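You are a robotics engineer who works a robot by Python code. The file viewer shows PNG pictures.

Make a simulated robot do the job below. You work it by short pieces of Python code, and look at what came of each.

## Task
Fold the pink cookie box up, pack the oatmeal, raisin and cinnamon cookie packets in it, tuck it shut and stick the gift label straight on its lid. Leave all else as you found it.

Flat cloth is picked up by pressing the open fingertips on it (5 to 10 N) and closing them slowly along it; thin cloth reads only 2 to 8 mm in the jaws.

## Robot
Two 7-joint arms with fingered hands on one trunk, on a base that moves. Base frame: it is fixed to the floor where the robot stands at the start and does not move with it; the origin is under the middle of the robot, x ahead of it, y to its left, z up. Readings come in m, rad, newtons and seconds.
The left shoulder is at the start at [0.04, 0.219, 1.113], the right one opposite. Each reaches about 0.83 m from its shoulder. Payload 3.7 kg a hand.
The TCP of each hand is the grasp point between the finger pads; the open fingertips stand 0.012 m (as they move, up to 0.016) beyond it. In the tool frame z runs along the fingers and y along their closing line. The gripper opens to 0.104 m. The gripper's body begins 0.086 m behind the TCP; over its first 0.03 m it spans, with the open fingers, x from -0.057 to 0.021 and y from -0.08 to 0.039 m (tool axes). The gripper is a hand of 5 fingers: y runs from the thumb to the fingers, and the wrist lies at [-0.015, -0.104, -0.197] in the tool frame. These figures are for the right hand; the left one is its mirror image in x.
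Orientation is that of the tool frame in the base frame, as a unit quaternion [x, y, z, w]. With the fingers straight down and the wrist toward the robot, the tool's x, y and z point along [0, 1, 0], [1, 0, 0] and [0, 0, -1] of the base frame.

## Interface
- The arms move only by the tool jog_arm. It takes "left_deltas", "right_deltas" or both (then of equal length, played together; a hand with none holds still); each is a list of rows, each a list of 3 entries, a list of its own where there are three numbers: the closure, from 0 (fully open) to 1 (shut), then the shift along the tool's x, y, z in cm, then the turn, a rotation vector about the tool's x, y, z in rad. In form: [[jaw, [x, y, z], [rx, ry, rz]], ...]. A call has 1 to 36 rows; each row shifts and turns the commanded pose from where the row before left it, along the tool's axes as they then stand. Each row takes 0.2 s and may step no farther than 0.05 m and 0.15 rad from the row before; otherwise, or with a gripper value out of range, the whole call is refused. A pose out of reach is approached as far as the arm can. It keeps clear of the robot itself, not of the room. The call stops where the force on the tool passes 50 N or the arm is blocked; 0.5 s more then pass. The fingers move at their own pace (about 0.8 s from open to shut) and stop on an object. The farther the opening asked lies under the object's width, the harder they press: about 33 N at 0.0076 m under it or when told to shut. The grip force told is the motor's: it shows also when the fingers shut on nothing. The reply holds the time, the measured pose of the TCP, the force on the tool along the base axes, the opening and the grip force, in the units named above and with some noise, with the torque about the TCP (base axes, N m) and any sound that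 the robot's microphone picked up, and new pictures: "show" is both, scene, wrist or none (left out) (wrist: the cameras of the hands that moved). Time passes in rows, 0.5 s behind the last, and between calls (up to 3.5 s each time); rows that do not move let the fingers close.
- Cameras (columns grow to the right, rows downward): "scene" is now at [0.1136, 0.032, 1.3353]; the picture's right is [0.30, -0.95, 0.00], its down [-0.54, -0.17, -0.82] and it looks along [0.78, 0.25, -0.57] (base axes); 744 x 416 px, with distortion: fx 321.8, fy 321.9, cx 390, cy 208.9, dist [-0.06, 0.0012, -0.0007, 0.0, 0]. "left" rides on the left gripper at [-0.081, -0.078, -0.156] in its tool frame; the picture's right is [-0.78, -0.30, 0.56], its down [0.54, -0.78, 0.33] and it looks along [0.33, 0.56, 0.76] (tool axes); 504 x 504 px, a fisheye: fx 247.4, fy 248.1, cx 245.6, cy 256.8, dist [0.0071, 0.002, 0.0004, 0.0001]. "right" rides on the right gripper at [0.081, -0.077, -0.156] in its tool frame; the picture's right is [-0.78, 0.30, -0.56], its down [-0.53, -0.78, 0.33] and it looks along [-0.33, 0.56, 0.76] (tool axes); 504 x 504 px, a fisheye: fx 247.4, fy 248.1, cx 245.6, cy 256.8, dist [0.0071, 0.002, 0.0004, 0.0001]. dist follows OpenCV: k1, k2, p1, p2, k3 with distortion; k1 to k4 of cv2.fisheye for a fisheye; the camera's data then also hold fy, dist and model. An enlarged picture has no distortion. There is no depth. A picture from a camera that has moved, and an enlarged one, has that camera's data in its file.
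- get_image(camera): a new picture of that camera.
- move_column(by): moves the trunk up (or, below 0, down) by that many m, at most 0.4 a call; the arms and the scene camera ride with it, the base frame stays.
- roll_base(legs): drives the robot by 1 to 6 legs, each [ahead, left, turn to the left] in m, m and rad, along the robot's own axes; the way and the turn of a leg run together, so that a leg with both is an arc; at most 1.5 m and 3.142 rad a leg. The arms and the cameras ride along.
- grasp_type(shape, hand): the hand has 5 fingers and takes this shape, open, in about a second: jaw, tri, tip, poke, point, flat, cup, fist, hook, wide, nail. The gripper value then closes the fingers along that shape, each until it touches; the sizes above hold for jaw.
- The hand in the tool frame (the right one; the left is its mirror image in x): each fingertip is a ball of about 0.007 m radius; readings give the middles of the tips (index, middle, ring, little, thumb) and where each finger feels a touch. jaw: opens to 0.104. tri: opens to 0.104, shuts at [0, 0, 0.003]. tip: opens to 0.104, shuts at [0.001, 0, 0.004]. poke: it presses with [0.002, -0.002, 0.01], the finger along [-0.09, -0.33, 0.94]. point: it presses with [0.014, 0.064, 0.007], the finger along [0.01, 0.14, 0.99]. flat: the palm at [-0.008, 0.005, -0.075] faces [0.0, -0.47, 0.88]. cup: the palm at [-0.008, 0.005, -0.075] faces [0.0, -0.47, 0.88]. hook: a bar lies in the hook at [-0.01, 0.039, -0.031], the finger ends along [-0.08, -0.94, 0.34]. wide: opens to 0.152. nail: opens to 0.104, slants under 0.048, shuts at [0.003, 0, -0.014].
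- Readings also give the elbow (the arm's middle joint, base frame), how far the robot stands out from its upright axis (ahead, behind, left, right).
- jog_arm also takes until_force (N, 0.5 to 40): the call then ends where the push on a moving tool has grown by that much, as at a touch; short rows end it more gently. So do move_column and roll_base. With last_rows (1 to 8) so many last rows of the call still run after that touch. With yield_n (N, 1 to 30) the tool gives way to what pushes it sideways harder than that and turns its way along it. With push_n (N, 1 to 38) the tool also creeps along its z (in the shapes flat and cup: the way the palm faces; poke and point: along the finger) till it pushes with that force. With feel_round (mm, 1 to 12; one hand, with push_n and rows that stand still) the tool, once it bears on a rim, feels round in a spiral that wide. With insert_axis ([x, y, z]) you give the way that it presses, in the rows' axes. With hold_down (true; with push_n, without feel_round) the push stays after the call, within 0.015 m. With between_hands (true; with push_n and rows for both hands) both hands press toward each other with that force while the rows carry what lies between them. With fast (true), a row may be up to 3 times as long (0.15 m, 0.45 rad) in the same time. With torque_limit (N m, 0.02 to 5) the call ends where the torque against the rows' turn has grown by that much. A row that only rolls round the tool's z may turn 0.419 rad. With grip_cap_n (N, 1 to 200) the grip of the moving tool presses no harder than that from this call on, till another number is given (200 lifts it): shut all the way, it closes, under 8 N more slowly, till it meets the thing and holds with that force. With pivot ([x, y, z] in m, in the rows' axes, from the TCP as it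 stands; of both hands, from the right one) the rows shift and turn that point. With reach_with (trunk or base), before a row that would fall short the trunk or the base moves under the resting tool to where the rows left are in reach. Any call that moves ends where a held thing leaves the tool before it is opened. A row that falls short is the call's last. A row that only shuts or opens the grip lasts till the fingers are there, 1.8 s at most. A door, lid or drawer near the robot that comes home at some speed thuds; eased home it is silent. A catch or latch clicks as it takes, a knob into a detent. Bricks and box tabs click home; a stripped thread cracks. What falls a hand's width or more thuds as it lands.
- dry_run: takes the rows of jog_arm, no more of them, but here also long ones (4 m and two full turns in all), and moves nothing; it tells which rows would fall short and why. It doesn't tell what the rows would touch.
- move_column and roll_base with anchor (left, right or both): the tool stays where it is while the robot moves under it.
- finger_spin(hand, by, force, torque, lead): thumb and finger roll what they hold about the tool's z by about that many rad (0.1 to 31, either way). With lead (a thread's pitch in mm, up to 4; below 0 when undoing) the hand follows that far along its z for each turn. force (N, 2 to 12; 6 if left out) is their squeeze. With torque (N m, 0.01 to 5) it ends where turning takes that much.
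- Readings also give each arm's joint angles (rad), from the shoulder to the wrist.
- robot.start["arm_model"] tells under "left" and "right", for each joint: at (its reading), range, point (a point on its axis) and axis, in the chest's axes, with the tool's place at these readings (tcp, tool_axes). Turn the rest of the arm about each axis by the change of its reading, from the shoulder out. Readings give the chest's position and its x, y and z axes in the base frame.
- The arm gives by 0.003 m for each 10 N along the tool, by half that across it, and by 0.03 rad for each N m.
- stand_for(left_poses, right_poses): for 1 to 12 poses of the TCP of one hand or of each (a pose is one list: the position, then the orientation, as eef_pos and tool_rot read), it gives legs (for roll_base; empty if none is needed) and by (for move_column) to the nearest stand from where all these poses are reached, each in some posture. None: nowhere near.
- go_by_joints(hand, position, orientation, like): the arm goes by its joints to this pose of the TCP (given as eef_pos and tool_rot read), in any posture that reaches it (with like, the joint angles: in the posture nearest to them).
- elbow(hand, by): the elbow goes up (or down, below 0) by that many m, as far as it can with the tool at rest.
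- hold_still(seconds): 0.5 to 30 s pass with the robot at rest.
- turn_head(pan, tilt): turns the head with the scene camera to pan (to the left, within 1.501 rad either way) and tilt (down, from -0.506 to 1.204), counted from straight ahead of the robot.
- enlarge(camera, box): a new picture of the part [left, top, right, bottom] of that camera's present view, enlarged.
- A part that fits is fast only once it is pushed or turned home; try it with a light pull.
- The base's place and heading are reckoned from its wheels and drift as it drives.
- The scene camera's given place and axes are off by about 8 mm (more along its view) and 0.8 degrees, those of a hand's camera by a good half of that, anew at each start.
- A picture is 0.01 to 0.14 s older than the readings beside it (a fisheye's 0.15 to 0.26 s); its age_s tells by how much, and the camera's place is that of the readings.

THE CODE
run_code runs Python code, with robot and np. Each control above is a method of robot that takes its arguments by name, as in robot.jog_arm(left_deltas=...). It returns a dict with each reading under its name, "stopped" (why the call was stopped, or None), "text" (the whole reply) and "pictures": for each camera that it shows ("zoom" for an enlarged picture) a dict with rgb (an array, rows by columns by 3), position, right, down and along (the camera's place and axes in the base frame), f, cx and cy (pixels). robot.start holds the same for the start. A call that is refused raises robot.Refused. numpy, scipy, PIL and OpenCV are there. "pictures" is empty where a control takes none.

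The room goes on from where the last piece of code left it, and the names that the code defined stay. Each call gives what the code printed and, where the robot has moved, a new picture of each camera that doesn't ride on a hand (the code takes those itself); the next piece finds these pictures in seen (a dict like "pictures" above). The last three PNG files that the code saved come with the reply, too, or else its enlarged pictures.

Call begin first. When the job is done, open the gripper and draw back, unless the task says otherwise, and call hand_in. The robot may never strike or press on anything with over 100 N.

Request:
begin()

```text
The code runs in /workdir/runs/start0.
clock: 0.0
left_eef_pos: [0.3538, 0.4209, 1.108]
left_tool_rot: [0.707, 0.707, -0.001, -0.001]
left_contact_force: [-0.6, -0.4, -0.7]
left_moment: [0.01, -0.02, 0.04]
left_finger_gap: 0.1037
left_gripper_force: 0.1
left_shape: jaw
left_fingertips: [[-0.0062, 0.0578, 0.0035], [0.0107, 0.0587, 0.0034], [0.0284, 0.0599, 0.0002], [0.0429, 0.0571, -0.0186], [0.0004, -0.058, 0.002]]
left_joint angles: [-0.082, 1.529, 0.855, 2.03, 1.599, -1.698, 0.429]
left_elbow: [0.0521, 0.5389, 1.1167]
right_eef_pos: [0.425, 0.0365, 1.1181]
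right_tool_rot: [0.707, 0.707, 0.0, 0.0]
right_contact_force: [0.3, 0.1, 0.1]
right_moment: [-0.02, 0.02, 0.0]
right_finger_gap: 0.1036
right_gripper_force: 0.0
right_shape: jaw
right_fingertips: [[0.0057, 0.0579, 0.0032], [-0.0104, 0.0581, 0.0035], [-0.0277, 0.059, -0.0001], [-0.0438, 0.0571, -0.0183], [0.0004, -0.0591, 0.0023]]
right_joint angles: [1.983, 0.206, -1.326, 1.759, -1.765, 1.801, -1.637]
right_elbow: [0.3286, -0.2617, 1.24]
trunk travel left (down, up): [-0.35, 0.121]
robot x, y, heading: [0.001, -0.0021, -0.001]
stands out: [0.501, 0.374, 0.602, 0.32]
chest position: [0.0007, 0.0036, 1.1124]
chest axes: [[1.0, 0.0, -0.001], [0.0, 1.0, -0.0021], [0.001, 0.0021, 1.0]]
head pan, tilt: [0.307, 0.607]
at 0 s; pictures: scene
```

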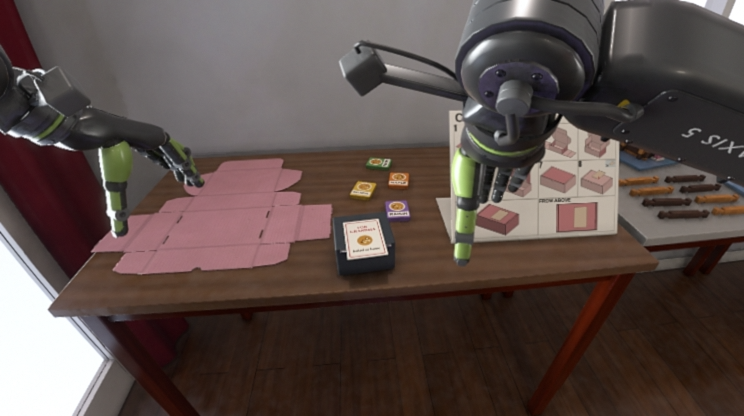

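```python
import os, json
print(os.getcwd(), os.listdir('.'))
print(robot.start.keys())
for k,v in robot.start.items():
    if k not in ('pictures','text'): print(k, v)
print({k:(v if k!='rgb' else v.shape) for k,v in robot.start['pictures']['scene'].items()})
print([m for m in dir(robot) if not m.startswith('_')])
r=robot.enlarge(camera='scene', box=[80,140,350,290])
print({k:(v if k!='rgb' else v.shape) for k,v in r['pictures']['zoom'].items()})
r=robot.enlarge(camera='scene', box=[320,140,440,290])
r=robot.enlarge(camera='scene', box=[430,90,640,250])
```

```text
/workdir/runs/start0 ['now.json', '.link', '.new', '.mark', '.shown', 'printed.txt', 'pics']
dict_keys(['stopped', 'text', 'clock', 'left_eef_pos', 'left_tool_rot', 'left_contact_force', 'left_moment', 'left_finger_gap', 'left_gripper_force', 'left_shape', 'left_fingertips', 'left_joint angles', 'left_elbow', 'right_eef_pos', 'right_tool_rot', 'right_contact_force', 'right_moment', 'right_finger_gap', 'right_gripper_force', 'right_shape', 'right_fingertips', 'right_joint angles', 'right_elbow', 'trunk travel left (down, up)', 'robot x, y, heading', 'stands out', 'chest position', 'chest axes', 'head pan, tilt', 'pictures', 'arm_model'])
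stopped None
clock 0.0
left_eef_pos [0.3538, 0.4209, 1.108]
left_tool_rot [0.707, 0.707, -0.001, -0.001]
left_contact_force [-0.6, -0.4, -0.7]
left_moment [0.01, -0.02, 0.04]
left_finger_gap 0.1037
left_gripper_force 0.1
left_shape jaw
left_fingertips [[-0.0062, 0.0578, 0.0035], [0.0107, 0.0587, 0.0034], [0.0284, 0.0599, 0.0002], [0.0429, 0.0571, -0.0186], [0.0004, -0.058, 0.002]]
left_joint angles [-0.082, 1.529, 0.855, 2.03, 1.599, -1.698, 0.429]
left_elbow [0.0521, 0.5389, 1.1167]
right_eef_pos [0.425, 0.0365, 1.1181]
right_tool_rot [0.707, 0.707, 0.0, 0.0]
right_contact_force [0.3, 0.1, 0.1]
right_moment [-0.02, 0.02, 0.0]
right_finger_gap 0.1036
right_gripper_force 0.0
right_shape jaw
right_fingertips [[0.0057, 0.0579, 0.0032], [-0.0104, 0.0581, 0.0035], [-0.0277, 0.059, -0.0001], [-0.0438, 0.0571, -0.0183], [0.0004, -0.0591, 0.0023]]
right_joint angles [1.983, 0.206, -1.326, 1.759, -1.765, 1.801, -1.637]
right_elbow [0.3286, -0.2617, 1.24]
trunk travel left (down, up) [-0.35, 0.121]
robot x, y, heading [0.001, -0.0021, -0.001]
stands out [0.501, 0.374, 0.602, 0.32]
chest position [0.0007, 0.0036, 1.1124]
chest axes [[1.0, 0.0, -0.001], [0.0, 1.0, -0.0021], [0.001, 0.0021, 1.0]]
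head pan, tilt [0.307, 0.607]
arm_model {'left': {'at': [-0.0829, 1.52926, 0.85469, 2.02964, 1.59802, -1.69751, 0.4297], 'range': [[-1.15192, 2.96706], [-0.40143, 2.56563], [-2.56563, 2.56563], [0.03491, 2.51327], [-2.86234, 2.86234], [-2.00713, 2.00713], [-3.00197, 3.00197]], 'point': [[0.0389, 0.1483, 0.0009], [0.0389, 0.2168, 0.0011], [0.0386, 0.3119, -0.0027], [0.0521, 0.5344, 0.0026], [0.1187, 0.5136, 0.0683], [0.2468, 0.4308, 0.1963], [0.2799, 0.4309, 0.1524]], 'axis': [[0.0, -1.0, -0.0021], [0.9967, 0.0002, -0.0818], [0.0034, -0.9992, 0.0393], [0.6982, -0.0258, -0.7154], [-0.6433, 0.4158, -0.6428], [-0.3329, -0.9081, -0.2542], [-0.6026, -0.0024, 0.798]], 'slides': [False, False, False, False, False, False, False], 'tcp': [0.3514, 0.4164, -0.0009], 'tool_axes': [[0.0005, 1.0, 0.0034], [1.0, -0.0005, 0.001], [0.001, 0.0034, -1.0]]}, 'right': {'at': [1.98252, 0.2056, -1.3261, 1.75912, -1.7647, 1.80048, -1.63782], 'range': [[-1.15192, 2.96706], [-0.40143, 2.56563], [-2.56563, 2.56563], [0.03491, 2.51327], [-2.86234, 2.86234], [-2.00713, 2.00713], [-3.00197, 3.00197]], 'point': [[0.0389, -0.1529, 0.0003], [0.0389, -0.2215, 0.0002], [0.1242, -0.241, 0.0375], [0.325, -0.2675, 0.1307], [0.335, -0.177, 0.1605], [0.318, 0.0163, 0.2052], [0.3512, 0.0164, 0.1613]], 'axis': [[0.0, -1.0, -0.0021], [0.4011, 0.0019, -0.916], [0.8967, -0.2049, 0.3922], [-0.4345, -0.2389, 0.8684], [-0.0851, 0.9708, 0.2245], [-0.7961, 0.0693, -0.6011], [0.6027, 0.0028, -0.7979]], 'slides': [False, False, False, False, False, False, False], 'tcp': [0.4227, 0.032, 0.0082], 'tool_axes': [[0.0001, 1.0, 0.0035], [1.0, -0.0001, 0.0012], [0.0012, 0.0035, -1.0]]}}
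{'position': array([0.1136, 0.032 , 1.3353]), 'right': array([ 0.3018, -0.9534,  0.0017]), 'down': array([-0.5448, -0.1739, -0.8203]), 'along': array([ 0.7824,  0.2467, -0.5719]), 'f': 321.8, 'cx': 390.0, 'cy': 208.9, 'fy': 321.9, 'dist': array([-0.06  ,  0.0012, -0.0007,  0.    ,  0.    ]), 'model': 'radial', 'age_s': 0.081, 'rgb': (416, 744, 3)}
['Refused', 'start']
{'position': array([0.1136, 0.032 , 1.3353]), 'right': array([ 0.3018, -0.9534,  0.0017]), 'down': array([-0.5448, -0.1739, -0.8203]), 'along': array([ 0.7824,  0.2467, -0.5719]), 'f': 819.2, 'cx': 846.0, 'cy': 190.8, 'age_s': 0.081, 'rgb': (417, 744, 3)}
at 0 s; pictures: 002_zoom.png, 003_zoom.png, 004_zoom.png
```

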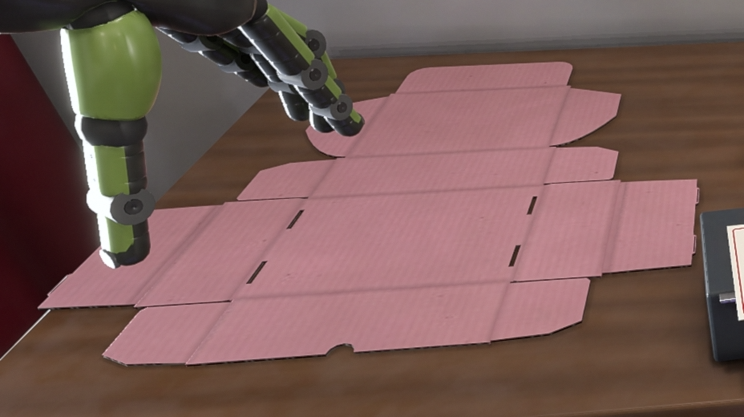

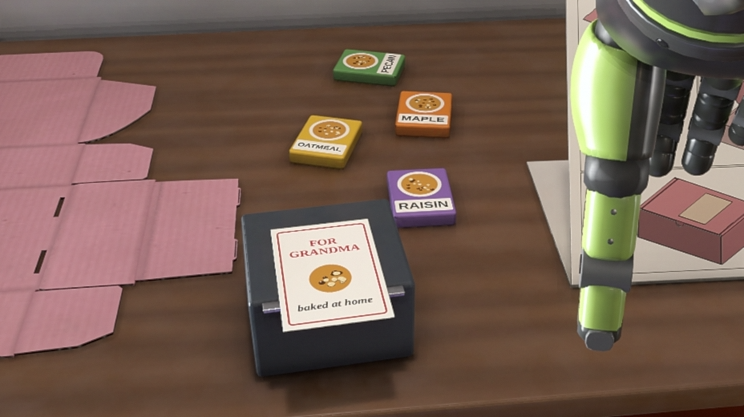

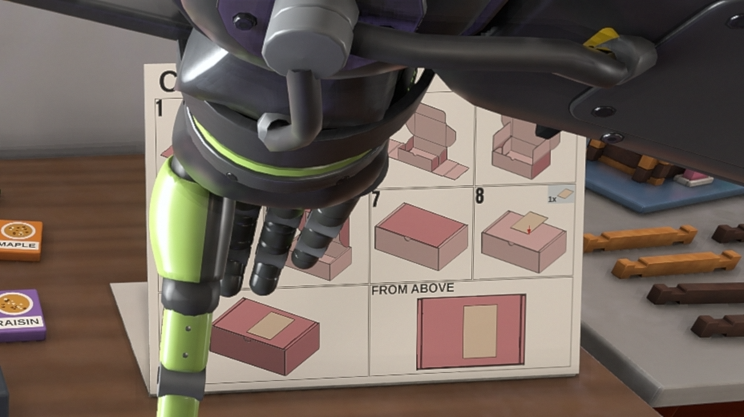

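```python
helper = r'''
import numpy as np, cv2
from scipy.spatial.transform import Rotation as Rot, Slerp
from PIL import Image, ImageDraw
np.set_printoptions(precision=4, suppress=True, linewidth=160)
S = dict(robot.start)
GR = {'left':0.0,'right':0.0}
def upd(r):
    for k,v in r.items():
        if k not in ('pictures',): S[k]=v
    return r
def pos(h): return np.array(S[h+'_eef_pos'],float)
def rot(h): return Rot.from_quat(S[h+'_tool_rot'])
def frc(h): return np.array(S[h+'_contact_force'],float)
def st(h=None):
    for hh in ([h] if h else ['left','right']):
        M=rot(hh).as_matrix()
        print(hh,'p',pos(hh),'x',M[:,0].round(2),'y',M[:,1].round(2),'z',M[:,2].round(2),'F',frc(hh),'gap',S[hh+'_finger_gap'],'gf',S[hh+'_gripper_force'],S[hh+'_shape'])
    if S.get('stopped'): print('STOPPED:',S['stopped'])
def Rzy(z,y):
    z=np.array(z,float); z/=np.linalg.norm(z); y=np.array(y,float); y=y-z*(y@z); y/=np.linalg.norm(y)
    return Rot.from_matrix(np.c_[np.cross(y,z),y,z])
RD = Rzy([0,0,-1],[1,0,0])
def Rw(ax,deg):
    a={'x':[1,0,0],'y':[0,1,0],'z':[0,0,1]}[ax] if isinstance(ax,str) else np.array(ax)/np.linalg.norm(ax)
    return Rot.from_rotvec(np.array(a,float)*np.radians(deg))
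def interp(p0,R0,p1,R1,step=0.03,astep=0.12,n=None):
    d=np.linalg.norm(p1-p0); rv=(R0.inv()*R1).as_rotvec(); a=np.linalg.norm(rv)
    if n is None: n=max(1,int(np.ceil(d/step-1e-6)),int(np.ceil(a/astep-1e-6)))
    return [(p0+(p1-p0)*(i/n), R0*Rot.from_rotvec(rv*i/n)) for i in range(1,n+1)]
def torows(p0,R0,poses,g):
    rows=[]
    for i,(p,R) in enumerate(poses):
        gi=g[i] if hasattr(g,'__len__') else g
        rows.append([float(gi),[float(x) for x in R0.inv().apply(p-p0)*100],[float(x) for x in (R0.inv()*R).as_rotvec()]])
        p0,R0=p,R
    return rows
def path(h,wps,step=0.03,astep=0.12):
    p0,R0=pos(h),rot(h); out=[]
    for w in wps:
        p1=np.array(w[0],float) if w[0] is not None else p0; R1=w[1] if w[1] is not None else R0
        out+=interp(p0,R0,p1,R1,step,astep); p0,R0=p1,R1
    return out
def play(h,poses,g=None,**kw):
    if g is None: g=GR[h]
    rows=torows(pos(h),rot(h),poses,g); GR[h]=rows[-1][0]
    r=None
    for i in range(0,len(rows),36):
        r=upd(robot.jog_arm(**{h+'_deltas':rows[i:i+36]},**kw))
        if r['stopped']: print('stopped:',r['stopped']); break
    return r
def mv(h,p=None,R=None,g=None,step=0.03,astep=0.12,**kw):
    return play(h,path(h,[(p,R)],step,astep),g,**kw)
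def mvs(h,wps,g=None,step=0.03,astep=0.12,**kw):
    return play(h,path(h,wps,step,astep),g,**kw)
def rel(h,d,**kw): return mv(h,pos(h)+np.array(d,float),None,**kw)
def grip(h,g,n=1,**kw):
    GR[h]=g
    return upd(robot.jog_arm(**{h+'_deltas':[[g,[0,0,0],[0,0,0]]]*n},**kw))
def dry(h,wps):
    poses=[(np.array(p,float),R) for p,R in wps]
    r=robot.dry_run(**{h+'_deltas':torows(pos(h),rot(h),poses,GR[h])})
    return r['text']
def shape(h,s):
    GR[h]=0.0
    return upd(robot.grasp_type(shape=s,hand=h))
def img(cam):
    r=robot.get_image(camera=cam); return r['pictures'][cam]
def zoom(cam,box):
    return robot.enlarge(camera=cam,box=[int(b) for b in box])['pictures']['zoom']
def K(c): return np.array([[c['f'],0,c['cx']],[0,c.get('fy',c['f']),c['cy']],[0,0,1.]])
def RC(c): return np.c_[c['right'],c['down'],c['along']]
def ray(c,uv):
    uv=np.array(uv,float).reshape(-1,1,2)
    m=c.get('model')
    if m=='fisheye': n=cv2.fisheye.undistortPoints(uv,K(c),np.array(c['dist'],float))
    elif m is not None: n=cv2.undistortPointsIter(uv,K(c),np.array(c['dist'],float),None,None,(3,50,1e-9)) if hasattr(cv2,'undistortPointsIter') else cv2.undistortPoints(uv,K(c),np.array(c['dist'],float))
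    else: n=cv2.undistortPoints(uv,K(c),np.zeros(5))
    n=n.reshape(-1,2); d=np.c_[n,np.ones(len(n))]@RC(c).T
    return d/np.linalg.norm(d,axis=1,keepdims=True)
def onz(c,uv,z):
    d=ray(c,uv); t=(z-c['position'][2])/d[:,2]
    o=c['position']+d*t[:,None]
    return o[0] if np.ndim(uv)==1 else o
def proj(c,P):
    P=np.array(P,float).reshape(-1,3); Q=(P-c['position'])@RC(c)
    m=c.get('model')
    if m=='fisheye':
        r=np.hypot(Q[:,0],Q[:,1])+1e-12; th=np.arctan2(r,Q[:,2]); k=c['dist']
        td=th*(1+k[0]*th**2+k[1]*th**4+k[2]*th**6+k[3]*th**8)
        x=Q[:,0]/r*td; y=Q[:,1]/r*td
    else:
        x=Q[:,0]/Q[:,2]; y=Q[:,1]/Q[:,2]
        if m is not None:
            k1,k2,p1,p2,k3=c['dist']; r2=x*x+y*y; f=1+k1*r2+k2*r2**2+k3*r2**3
            x,y=x*f+2*p1*x*y+p2*(r2+2*x*x), y*f+p1*(r2+2*y*y)+2*p2*x*y
    return np.c_[c['f']*x+c['cx'],c.get('fy',c['f'])*y+c['cy']]
def tri(obs):
    A=np.zeros((3,3)); b=np.zeros(3)
    for c,uv in obs:
        d=ray(c,uv)[0]; M=np.eye(3)-np.outer(d,d); A+=M; b+=M@c['position']
    p=np.linalg.solve(A,b)
    res=[np.linalg.norm(np.cross(p-c['position'],ray(c,uv)[0])) for c,uv in obs]
    return p,np.array(res)
def save(c,name,scale=1):
    a=c['rgb'] if isinstance(c,dict) else c
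    im=Image.fromarray(np.asarray(a).astype(np.uint8))
    if scale!=1: im=im.resize((int(im.width*scale),int(im.height*scale)),Image.LANCZOS)
    im.save(name if name.endswith('.png') else name+'.png')
def ortho(c,z,xr,yr,res=0.0005,grid=0.05):
    xs=np.arange(xr[1],xr[0],-res); ys=np.arange(yr[1],yr[0],-res)
    X,Y=np.meshgrid(xs,ys,indexing='ij')
    uv=proj(c,np.c_[X.ravel(),Y.ravel(),np.full(X.size,z)]).reshape(X.shape+(2,)).astype(np.float32)
    o=cv2.remap(np.ascontiguousarray(c['rgb']).astype(np.uint8),uv[...,0],uv[...,1],cv2.INTER_CUBIC)
    if grid:
        for x in np.arange(np.ceil(xr[0]/grid)*grid,xr[1],grid):
            v=int(round((xr[1]-x)/res)); cv2.line(o,(0,v),(12,v),(0,255,255),1); cv2.putText(o,'%.2f'%x,(14,v+4),0,0.4,(0,255,255),1)
            for y in np.arange(np.ceil(yr[0]/grid)*grid,yr[1],grid):
                cv2.drawMarker(o,(int(round((yr[1]-y)/res)),v),(0,255,255),cv2.MARKER_CROSS,5,1)
        for y in np.arange(np.ceil(yr[0]/grid)*grid,yr[1],grid):
            u=int(round((yr[1]-y)/res)); cv2.line(o,(u,0),(u,12),(0,255,255),1); cv2.putText(o,'%.2f'%y,(u-14,24),0,0.4,(0,255,255),1)
    return o
def head(p,t):
    r=upd(robot.turn_head(pan=p,tilt=t)); return r['pictures']['scene']
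'''
open('helper.py','w').write(helper)
exec(helper)
c0=robot.start['pictures']['scene']
print(dry('right',[([0.33,-0.35,1.15],RD)]))
r=mv('right',[0.33,-0.35,1.15],RD)
print(r['text'])
c1=head(-0.1,0.55)
save(c1,'a')
```

```text
every row is in reach
right fingertips at the last pose, as now bent (base frame): [[0.387, -0.345, 1.149], [0.388, -0.362, 1.148], [0.388, -0.379, 1.152], [0.386, -0.394, 1.171], [0.27, -0.351, 1.15]]
clock: 3.5
left_eef_pos: [0.3528, 0.4198, 1.1086]
left_tool_rot: [0.707, 0.707, -0.002, 0.0]
left_contact_force: [-0.1, -0.6, -0.6]
left_moment: [0.03, 0.0, -0.01]
left_finger_gap: 0.1037
left_gripper_force: 0.1
left_shape: jaw
left_fingertips: [[-0.0062, 0.0578, 0.0035], [0.0107, 0.0587, 0.0034], [0.0284, 0.0599, 0.0002], [0.0429, 0.0571, -0.0186], [0.0004, -0.058, 0.002]]
left_joint angles: [-0.084, 1.524, 0.853, 2.028, 1.595, -1.698, 0.426]
left_elbow: [0.0522, 0.5375, 1.1103]
right_eef_pos: [0.3308, -0.3508, 1.1501]
right_tool_rot: [0.707, 0.707, 0.0, -0.001]
right_contact_force: [0.2, -1.1, 0.5]
right_moment: [0.03, -0.01, 0.01]
right_finger_gap: 0.1036
right_gripper_force: 0.1
right_shape: jaw
right_fingertips: [[0.0057, 0.0579, 0.0032], [-0.0104, 0.0581, 0.0035], [-0.0277, 0.059, -0.0001], [-0.0438, 0.0571, -0.0183], [0.0004, -0.0591, 0.0023]]
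right_joint angles: [2.084, 1.445, -1.159, 2.124, -1.435, 1.819, -2.449]
right_elbow: [0.0836, -0.5319, 1.1499]
right joints allow a turn about the tool's z of: [1.745, -0.524]
trunk travel left (down, up): [-0.35, 0.121]
robot x, y, heading: [0.001, -0.0021, -0.001]
stands out: [0.429, 0.374, 0.601, 0.599]
chest position: [0.0009, -0.0, 1.1134]
chest axes: [[1.0, 0.0, 0.0], [0.0, 1.0, -0.0004], [0.0, 0.0004, 1.0]]
head pan, tilt: [0.307, 0.607]
at 5 s; pictures: scene, a.png
```

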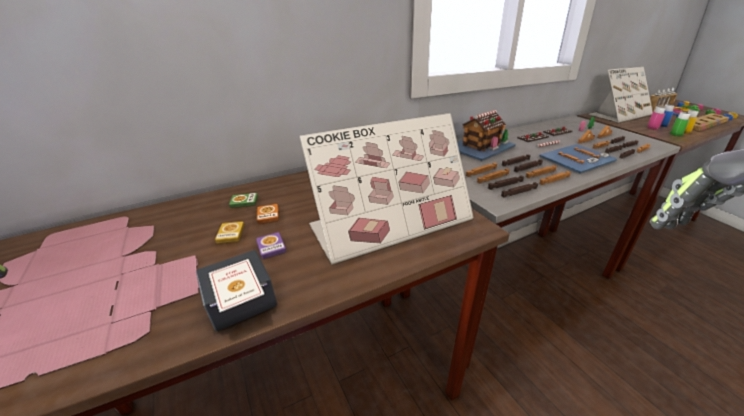

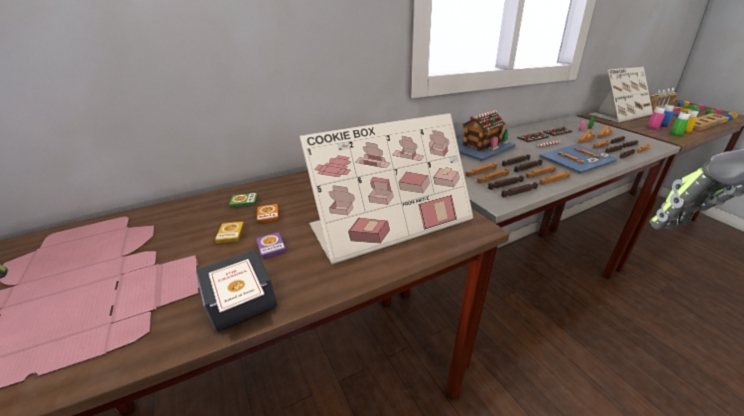

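```python
z=zoom('scene',[290,108,490,268]); save(z,'a',1.6)
z=zoom('scene',[300,135,395,190]); save(z,'b',1.4)
z=zoom('scene',[375,122,470,177]); save(z,'c',1.4)
```

```text
at 5 s; pictures: a.png, b.png, c.png
```

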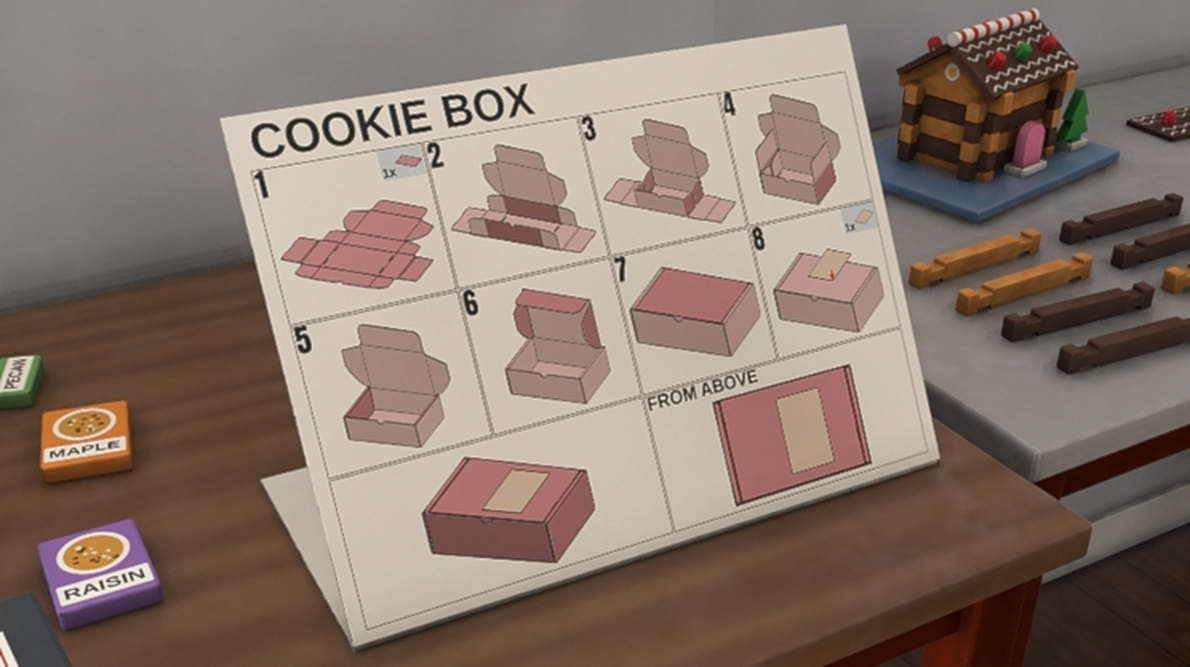

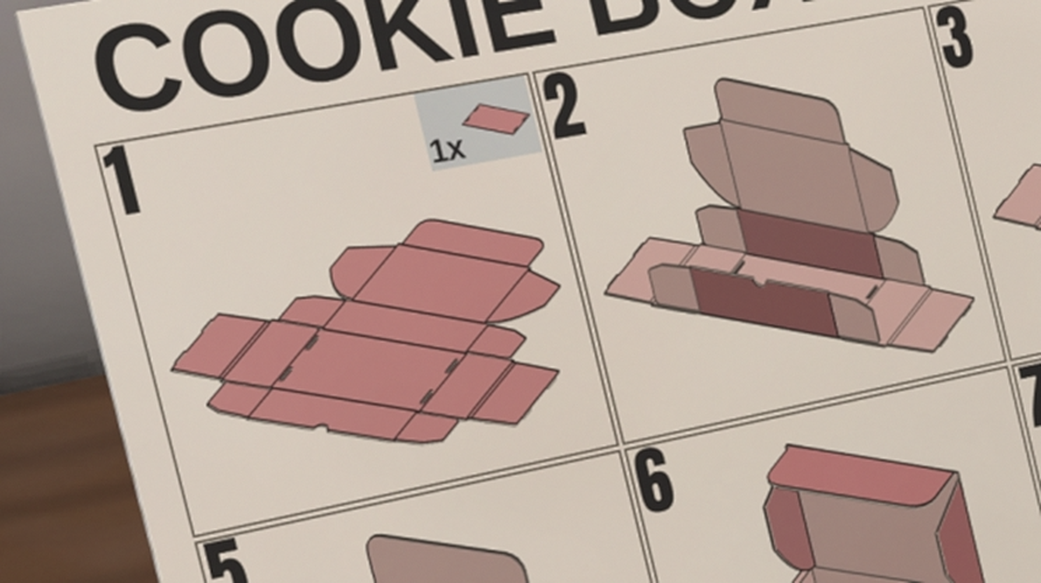

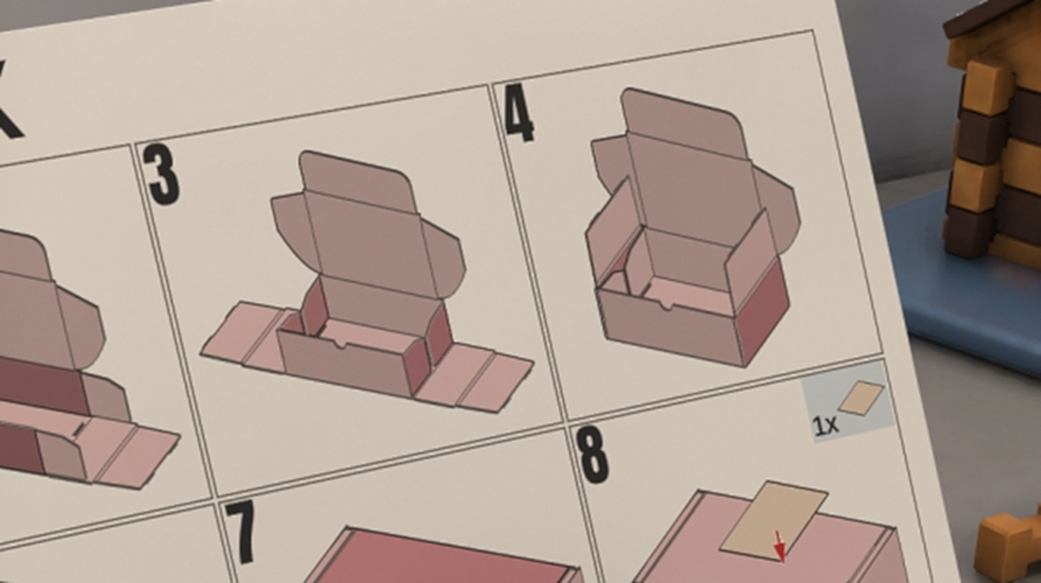

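```python
z=zoom('scene',[310,168,405,223]); save(z,'a',1.4)
z=zoom('scene',[385,152,480,207]); save(z,'b',1.4)
z=zoom('scene',[335,188,475,258]); save(z,'c',1.4)
```

```text
at 5 s; pictures: a.png, b.png, c.png
```

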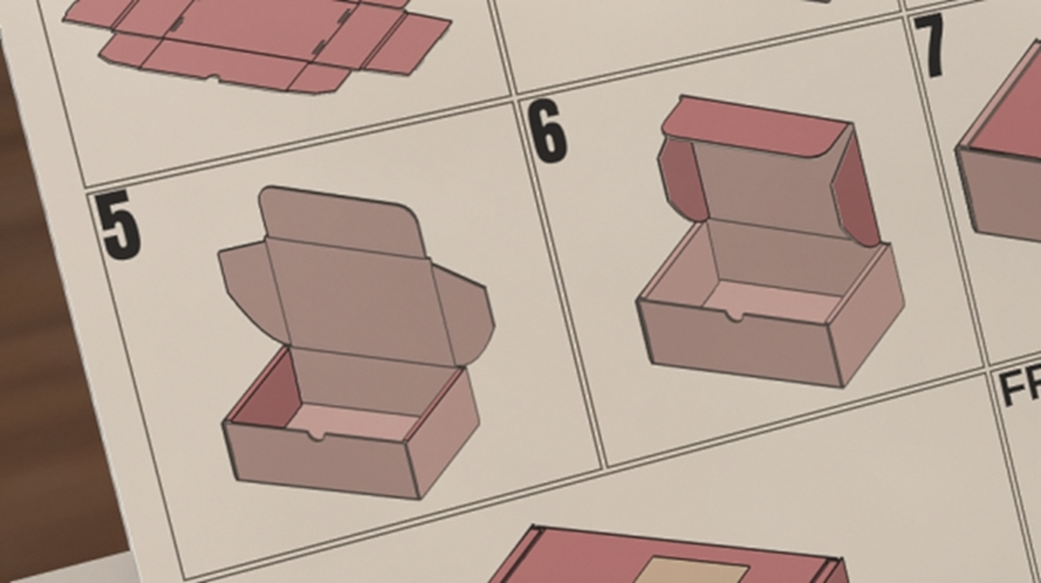

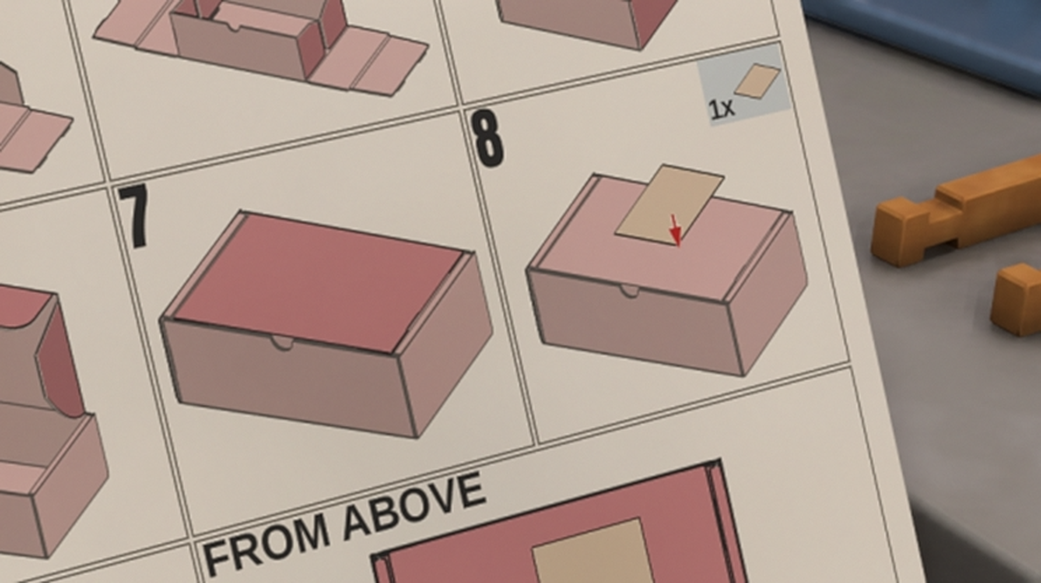

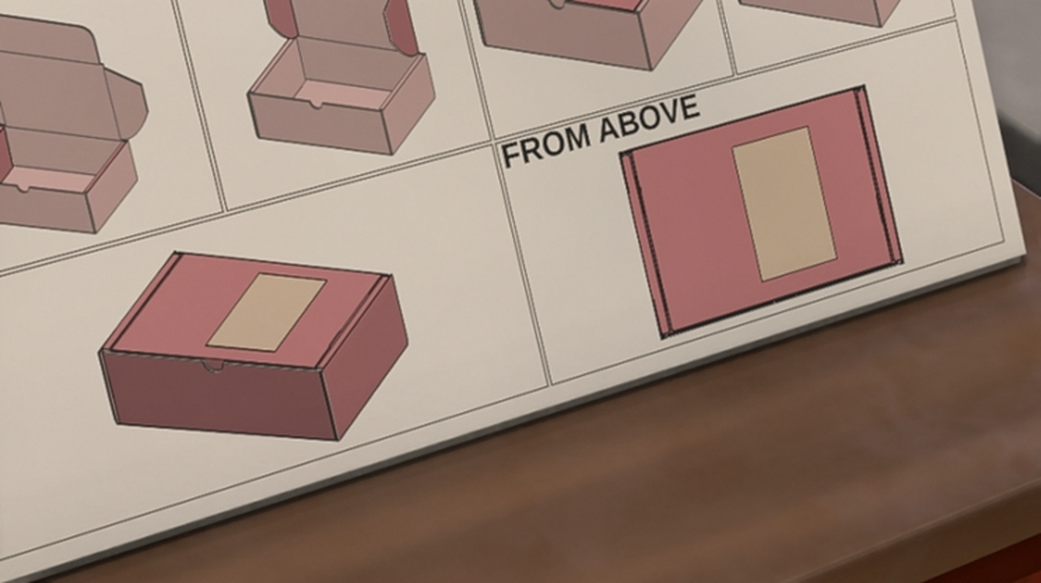

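```python
r=mv('left',[0.25,0.50,1.15],RD); st()
c2=head(0.55,0.7); save(c2,'a',1.5)
c3=head(1.3,0.5); save(c3,'b',1.2)
c4=head(0.3,0.7); save(c4,'c',1.5)
```

```text
left p [0.2506 0.5002 1.1507] x [-0.    1.    0.01] y [ 1. -0.  0.] z [ 0.    0.01 -1.  ] F [0.5 0.8 0.9] gap 0.1035 gf 0.2 jaw
right p [ 0.3303 -0.3487  1.1492] x [0. 1. 0.] y [1. 0. 0.] z [ 0.  0. -1.] F [-0.9  0.   0. ] gap 0.1036 gf 0.0 jaw
at 11 s; pictures: scene, a.png, b.png, c.png
```

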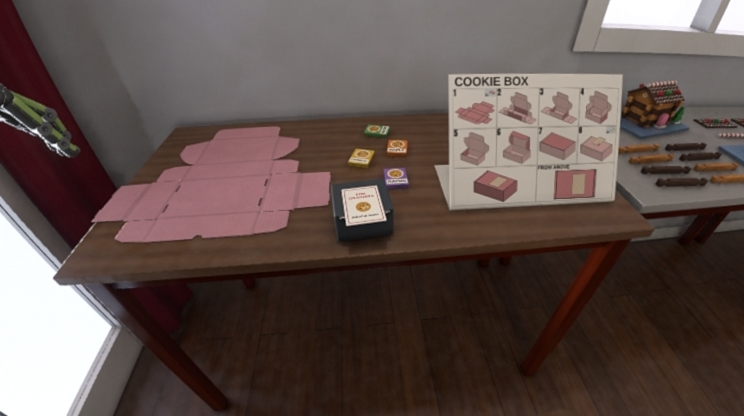

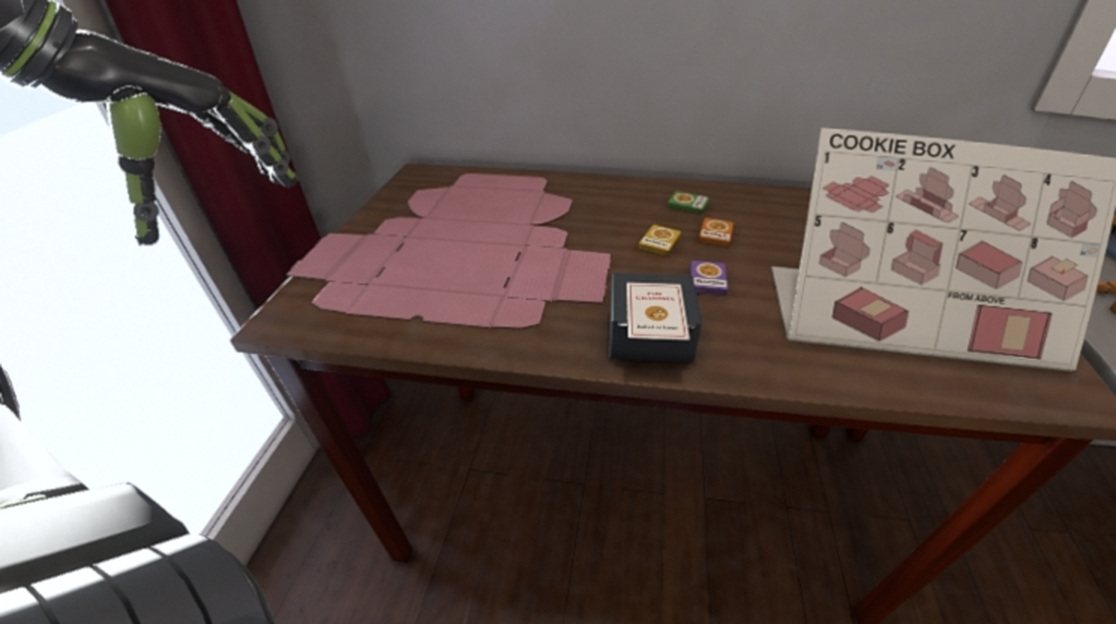

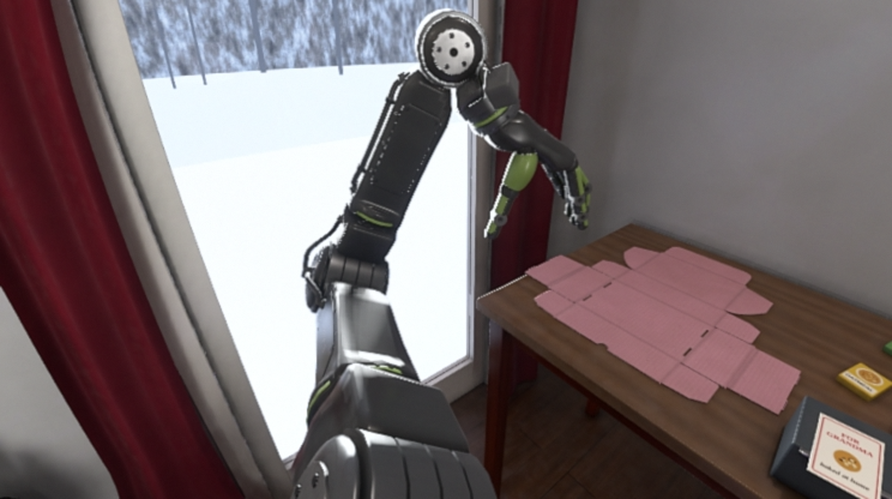

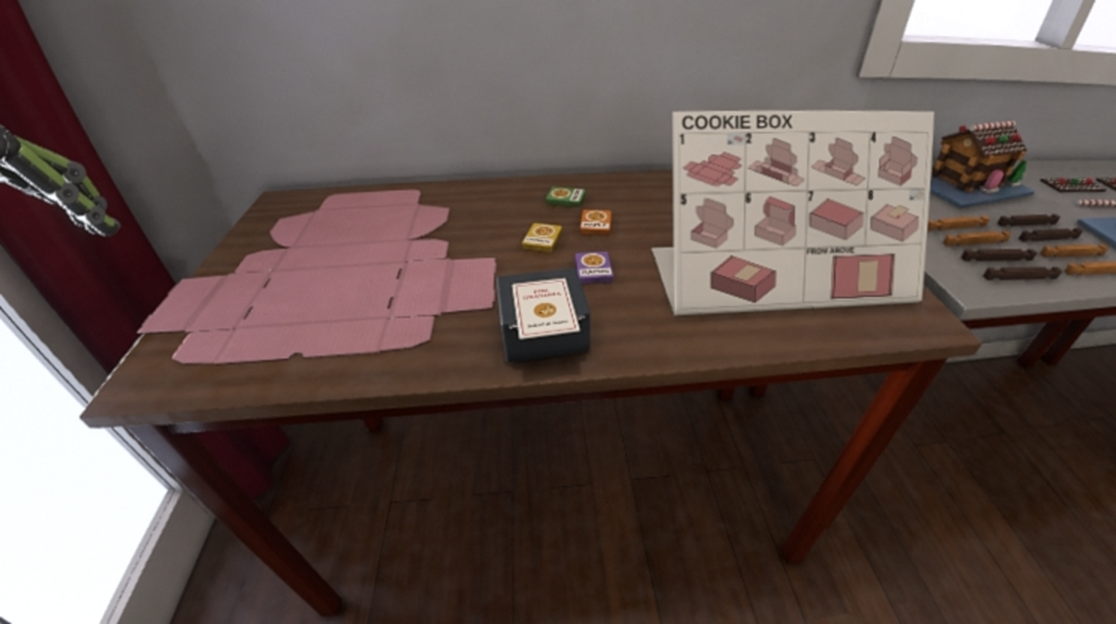

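```python
za=zoom('scene',[80,110,340,256]); save(za,'a',1.5)
r=upd(robot.move_column(by=0.12)); st()
c5=head(0.3,0.7); 
zb=zoom('scene',[80,135,340,281]); save(zb,'b',1.5)
zc=zoom('scene',[300,135,460,265]); save(zc,'c',1.5)
print(c5['position'],c4['position'])
```

```text
left p [0.2511 0.5012 1.2671] x [0.   1.   0.01] y [1. 0. 0.] z [ 0.    0.01 -1.  ] F [-0.5 -0.3  0.5] gap 0.1035 gf 0.2 jaw
right p [ 0.33   -0.3513  1.2659] x [-0.  1. -0.] y [ 1. -0. -0.] z [-0. -0. -1.] F [-0.4 -0.8  0.8] gap 0.1036 gf 0.1 jaw
[0.1091 0.0282 1.4492] [0.1081 0.0282 1.3309]
at 14 s; pictures: scene, a.png, b.png, c.png
```

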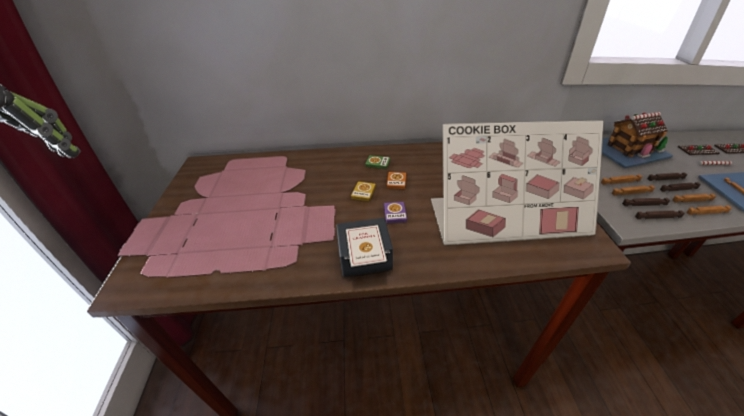

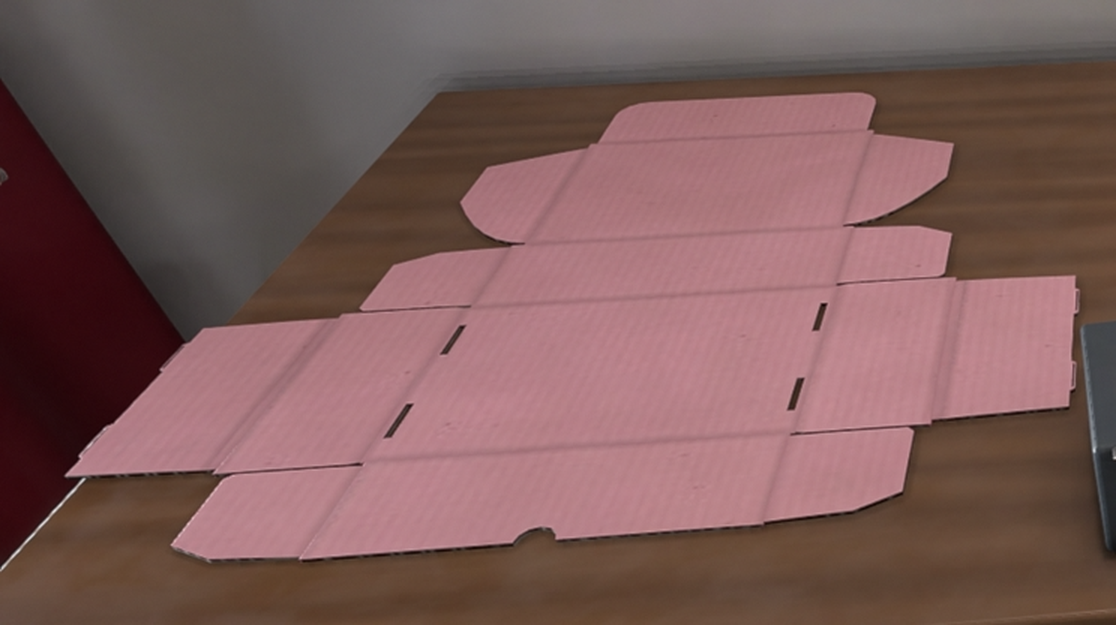

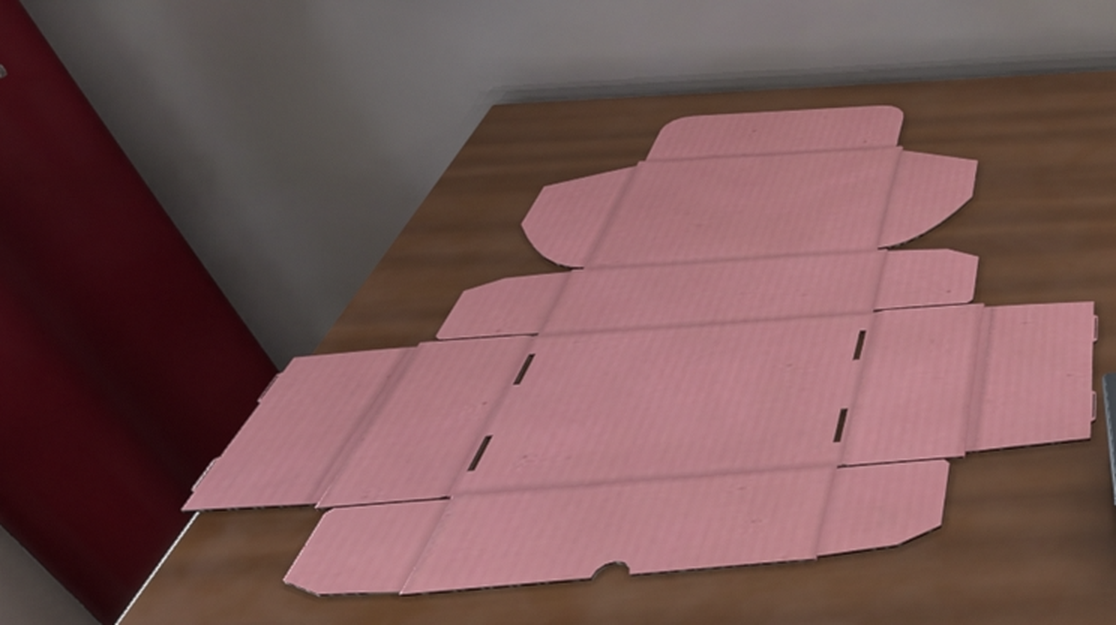

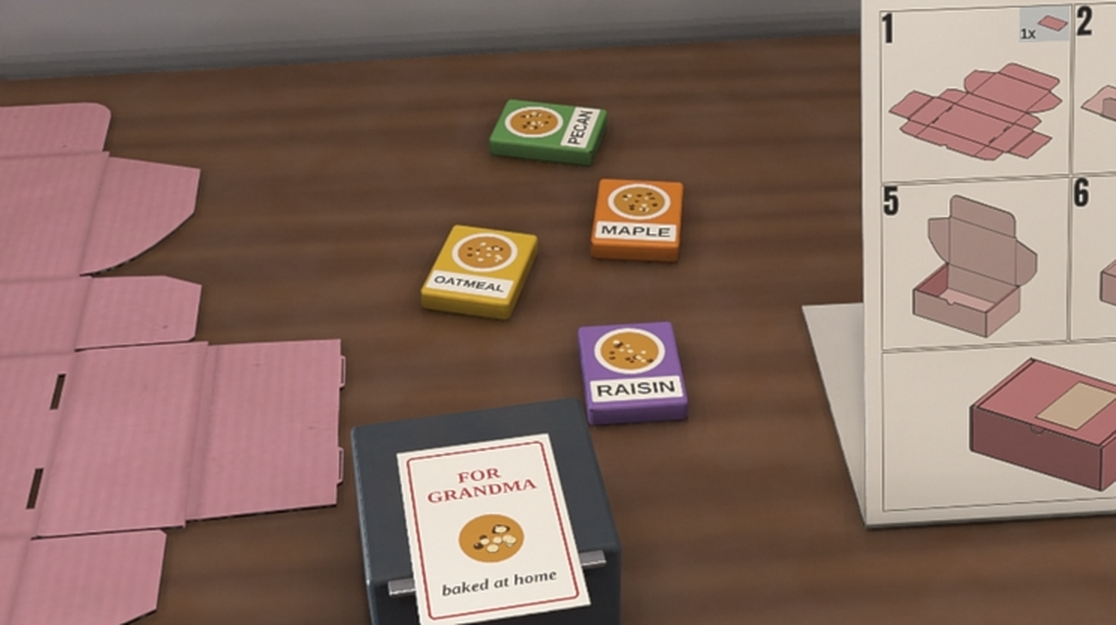

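```python
A=np.array([(300,560),(765,523),(215,474),(932,423),(1075,276),(589,146),(872,131),(953,143),(66,476),(204,329)])/1.5
B=np.array([(401,594),(818,557),(317,507),(965,456),(1093,302),(639,162),(902,147),(977,160),(182,510),(294,358)])/1.5
for a,b in zip(A,B):
    print(tri([(za,a),(zb,b)]))
```

```text
(array([0.3935, 0.6767, 0.8428]), array([0.0002, 0.0002]))
(array([0.4897, 0.4592, 0.8433]), array([0.0001, 0.0001]))
(array([0.431 , 0.7819, 0.8428]), array([0.0002, 0.0002]))
(array([0.5882, 0.4139, 0.8463]), array([0.0003, 0.0003]))
(array([0.7582, 0.4023, 0.8445]), array([0.0002, 0.0002]))
(array([0.8173, 0.8583, 0.8416]), array([0.0008, 0.0008]))
(array([0.9008, 0.6504, 0.8456]), array([0.0004, 0.0004]))
(array([0.903 , 0.5783, 0.8449]), array([0., 0.]))
(array([0.4029, 0.8567, 0.8453]), array([0., 0.]))
(array([0.5331, 0.9155, 0.8445]), array([0.0001, 0.0001]))
at 14 s; pictures: none, as the robot has not moved
```

```python
o=ortho(c5,0.843,[0.1,1.4],[-0.5,1.2],res=0.0015,grid=0.1); save(o,'a')
for uv in [(88,311),(190,156),(630,262)]: print(onz(c5,uv,0.842))
```

```text
[0.2571 0.7799 0.842 ]
[0.8651 1.0482 0.842 ]
[ 0.777  -0.3988  0.842 ]
at 14 s; pictures: a.png
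```

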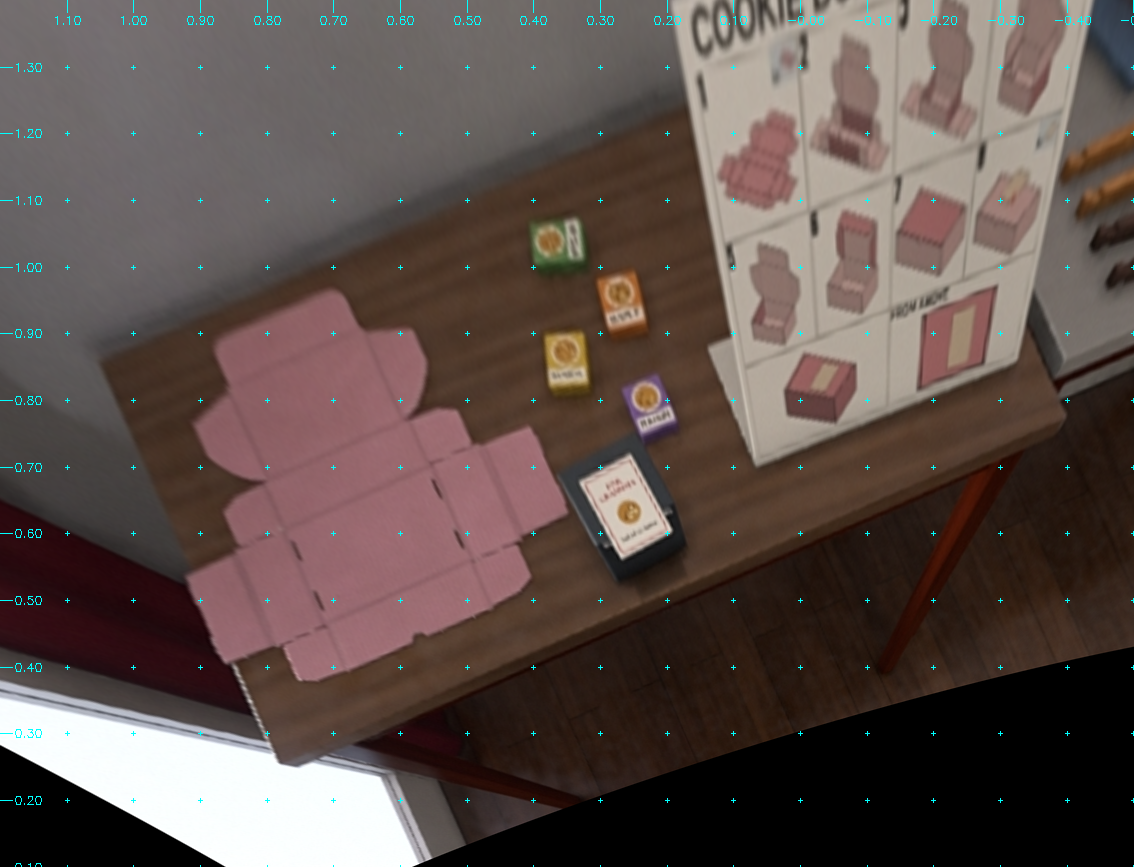

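```python
c6=head(1.45,0.9); save(c6,'a',1.3)
c7=head(-0.7,0.45); save(c7,'b',1.5)
c8=head(0.4,1.2); save(c8,'c',1.3)
th=np.radians(23.8); TX=np.array([np.cos(th),np.sin(th),0]); TY=np.array([-np.sin(th),np.cos(th),0])
for uv in [(158,358),(135,412)]:
    p=onz(c5,uv,0); print(p,p@TX,p@TY)
```

```text
[0.3995 1.248  0.    ] 0.8690966167611982 0.9806474778552441
[0.1804 1.1608 0.    ] 0.6334556768162908 0.9892797787686787
at 20 s; pictures: scene, a.png, b.png, c.png
```

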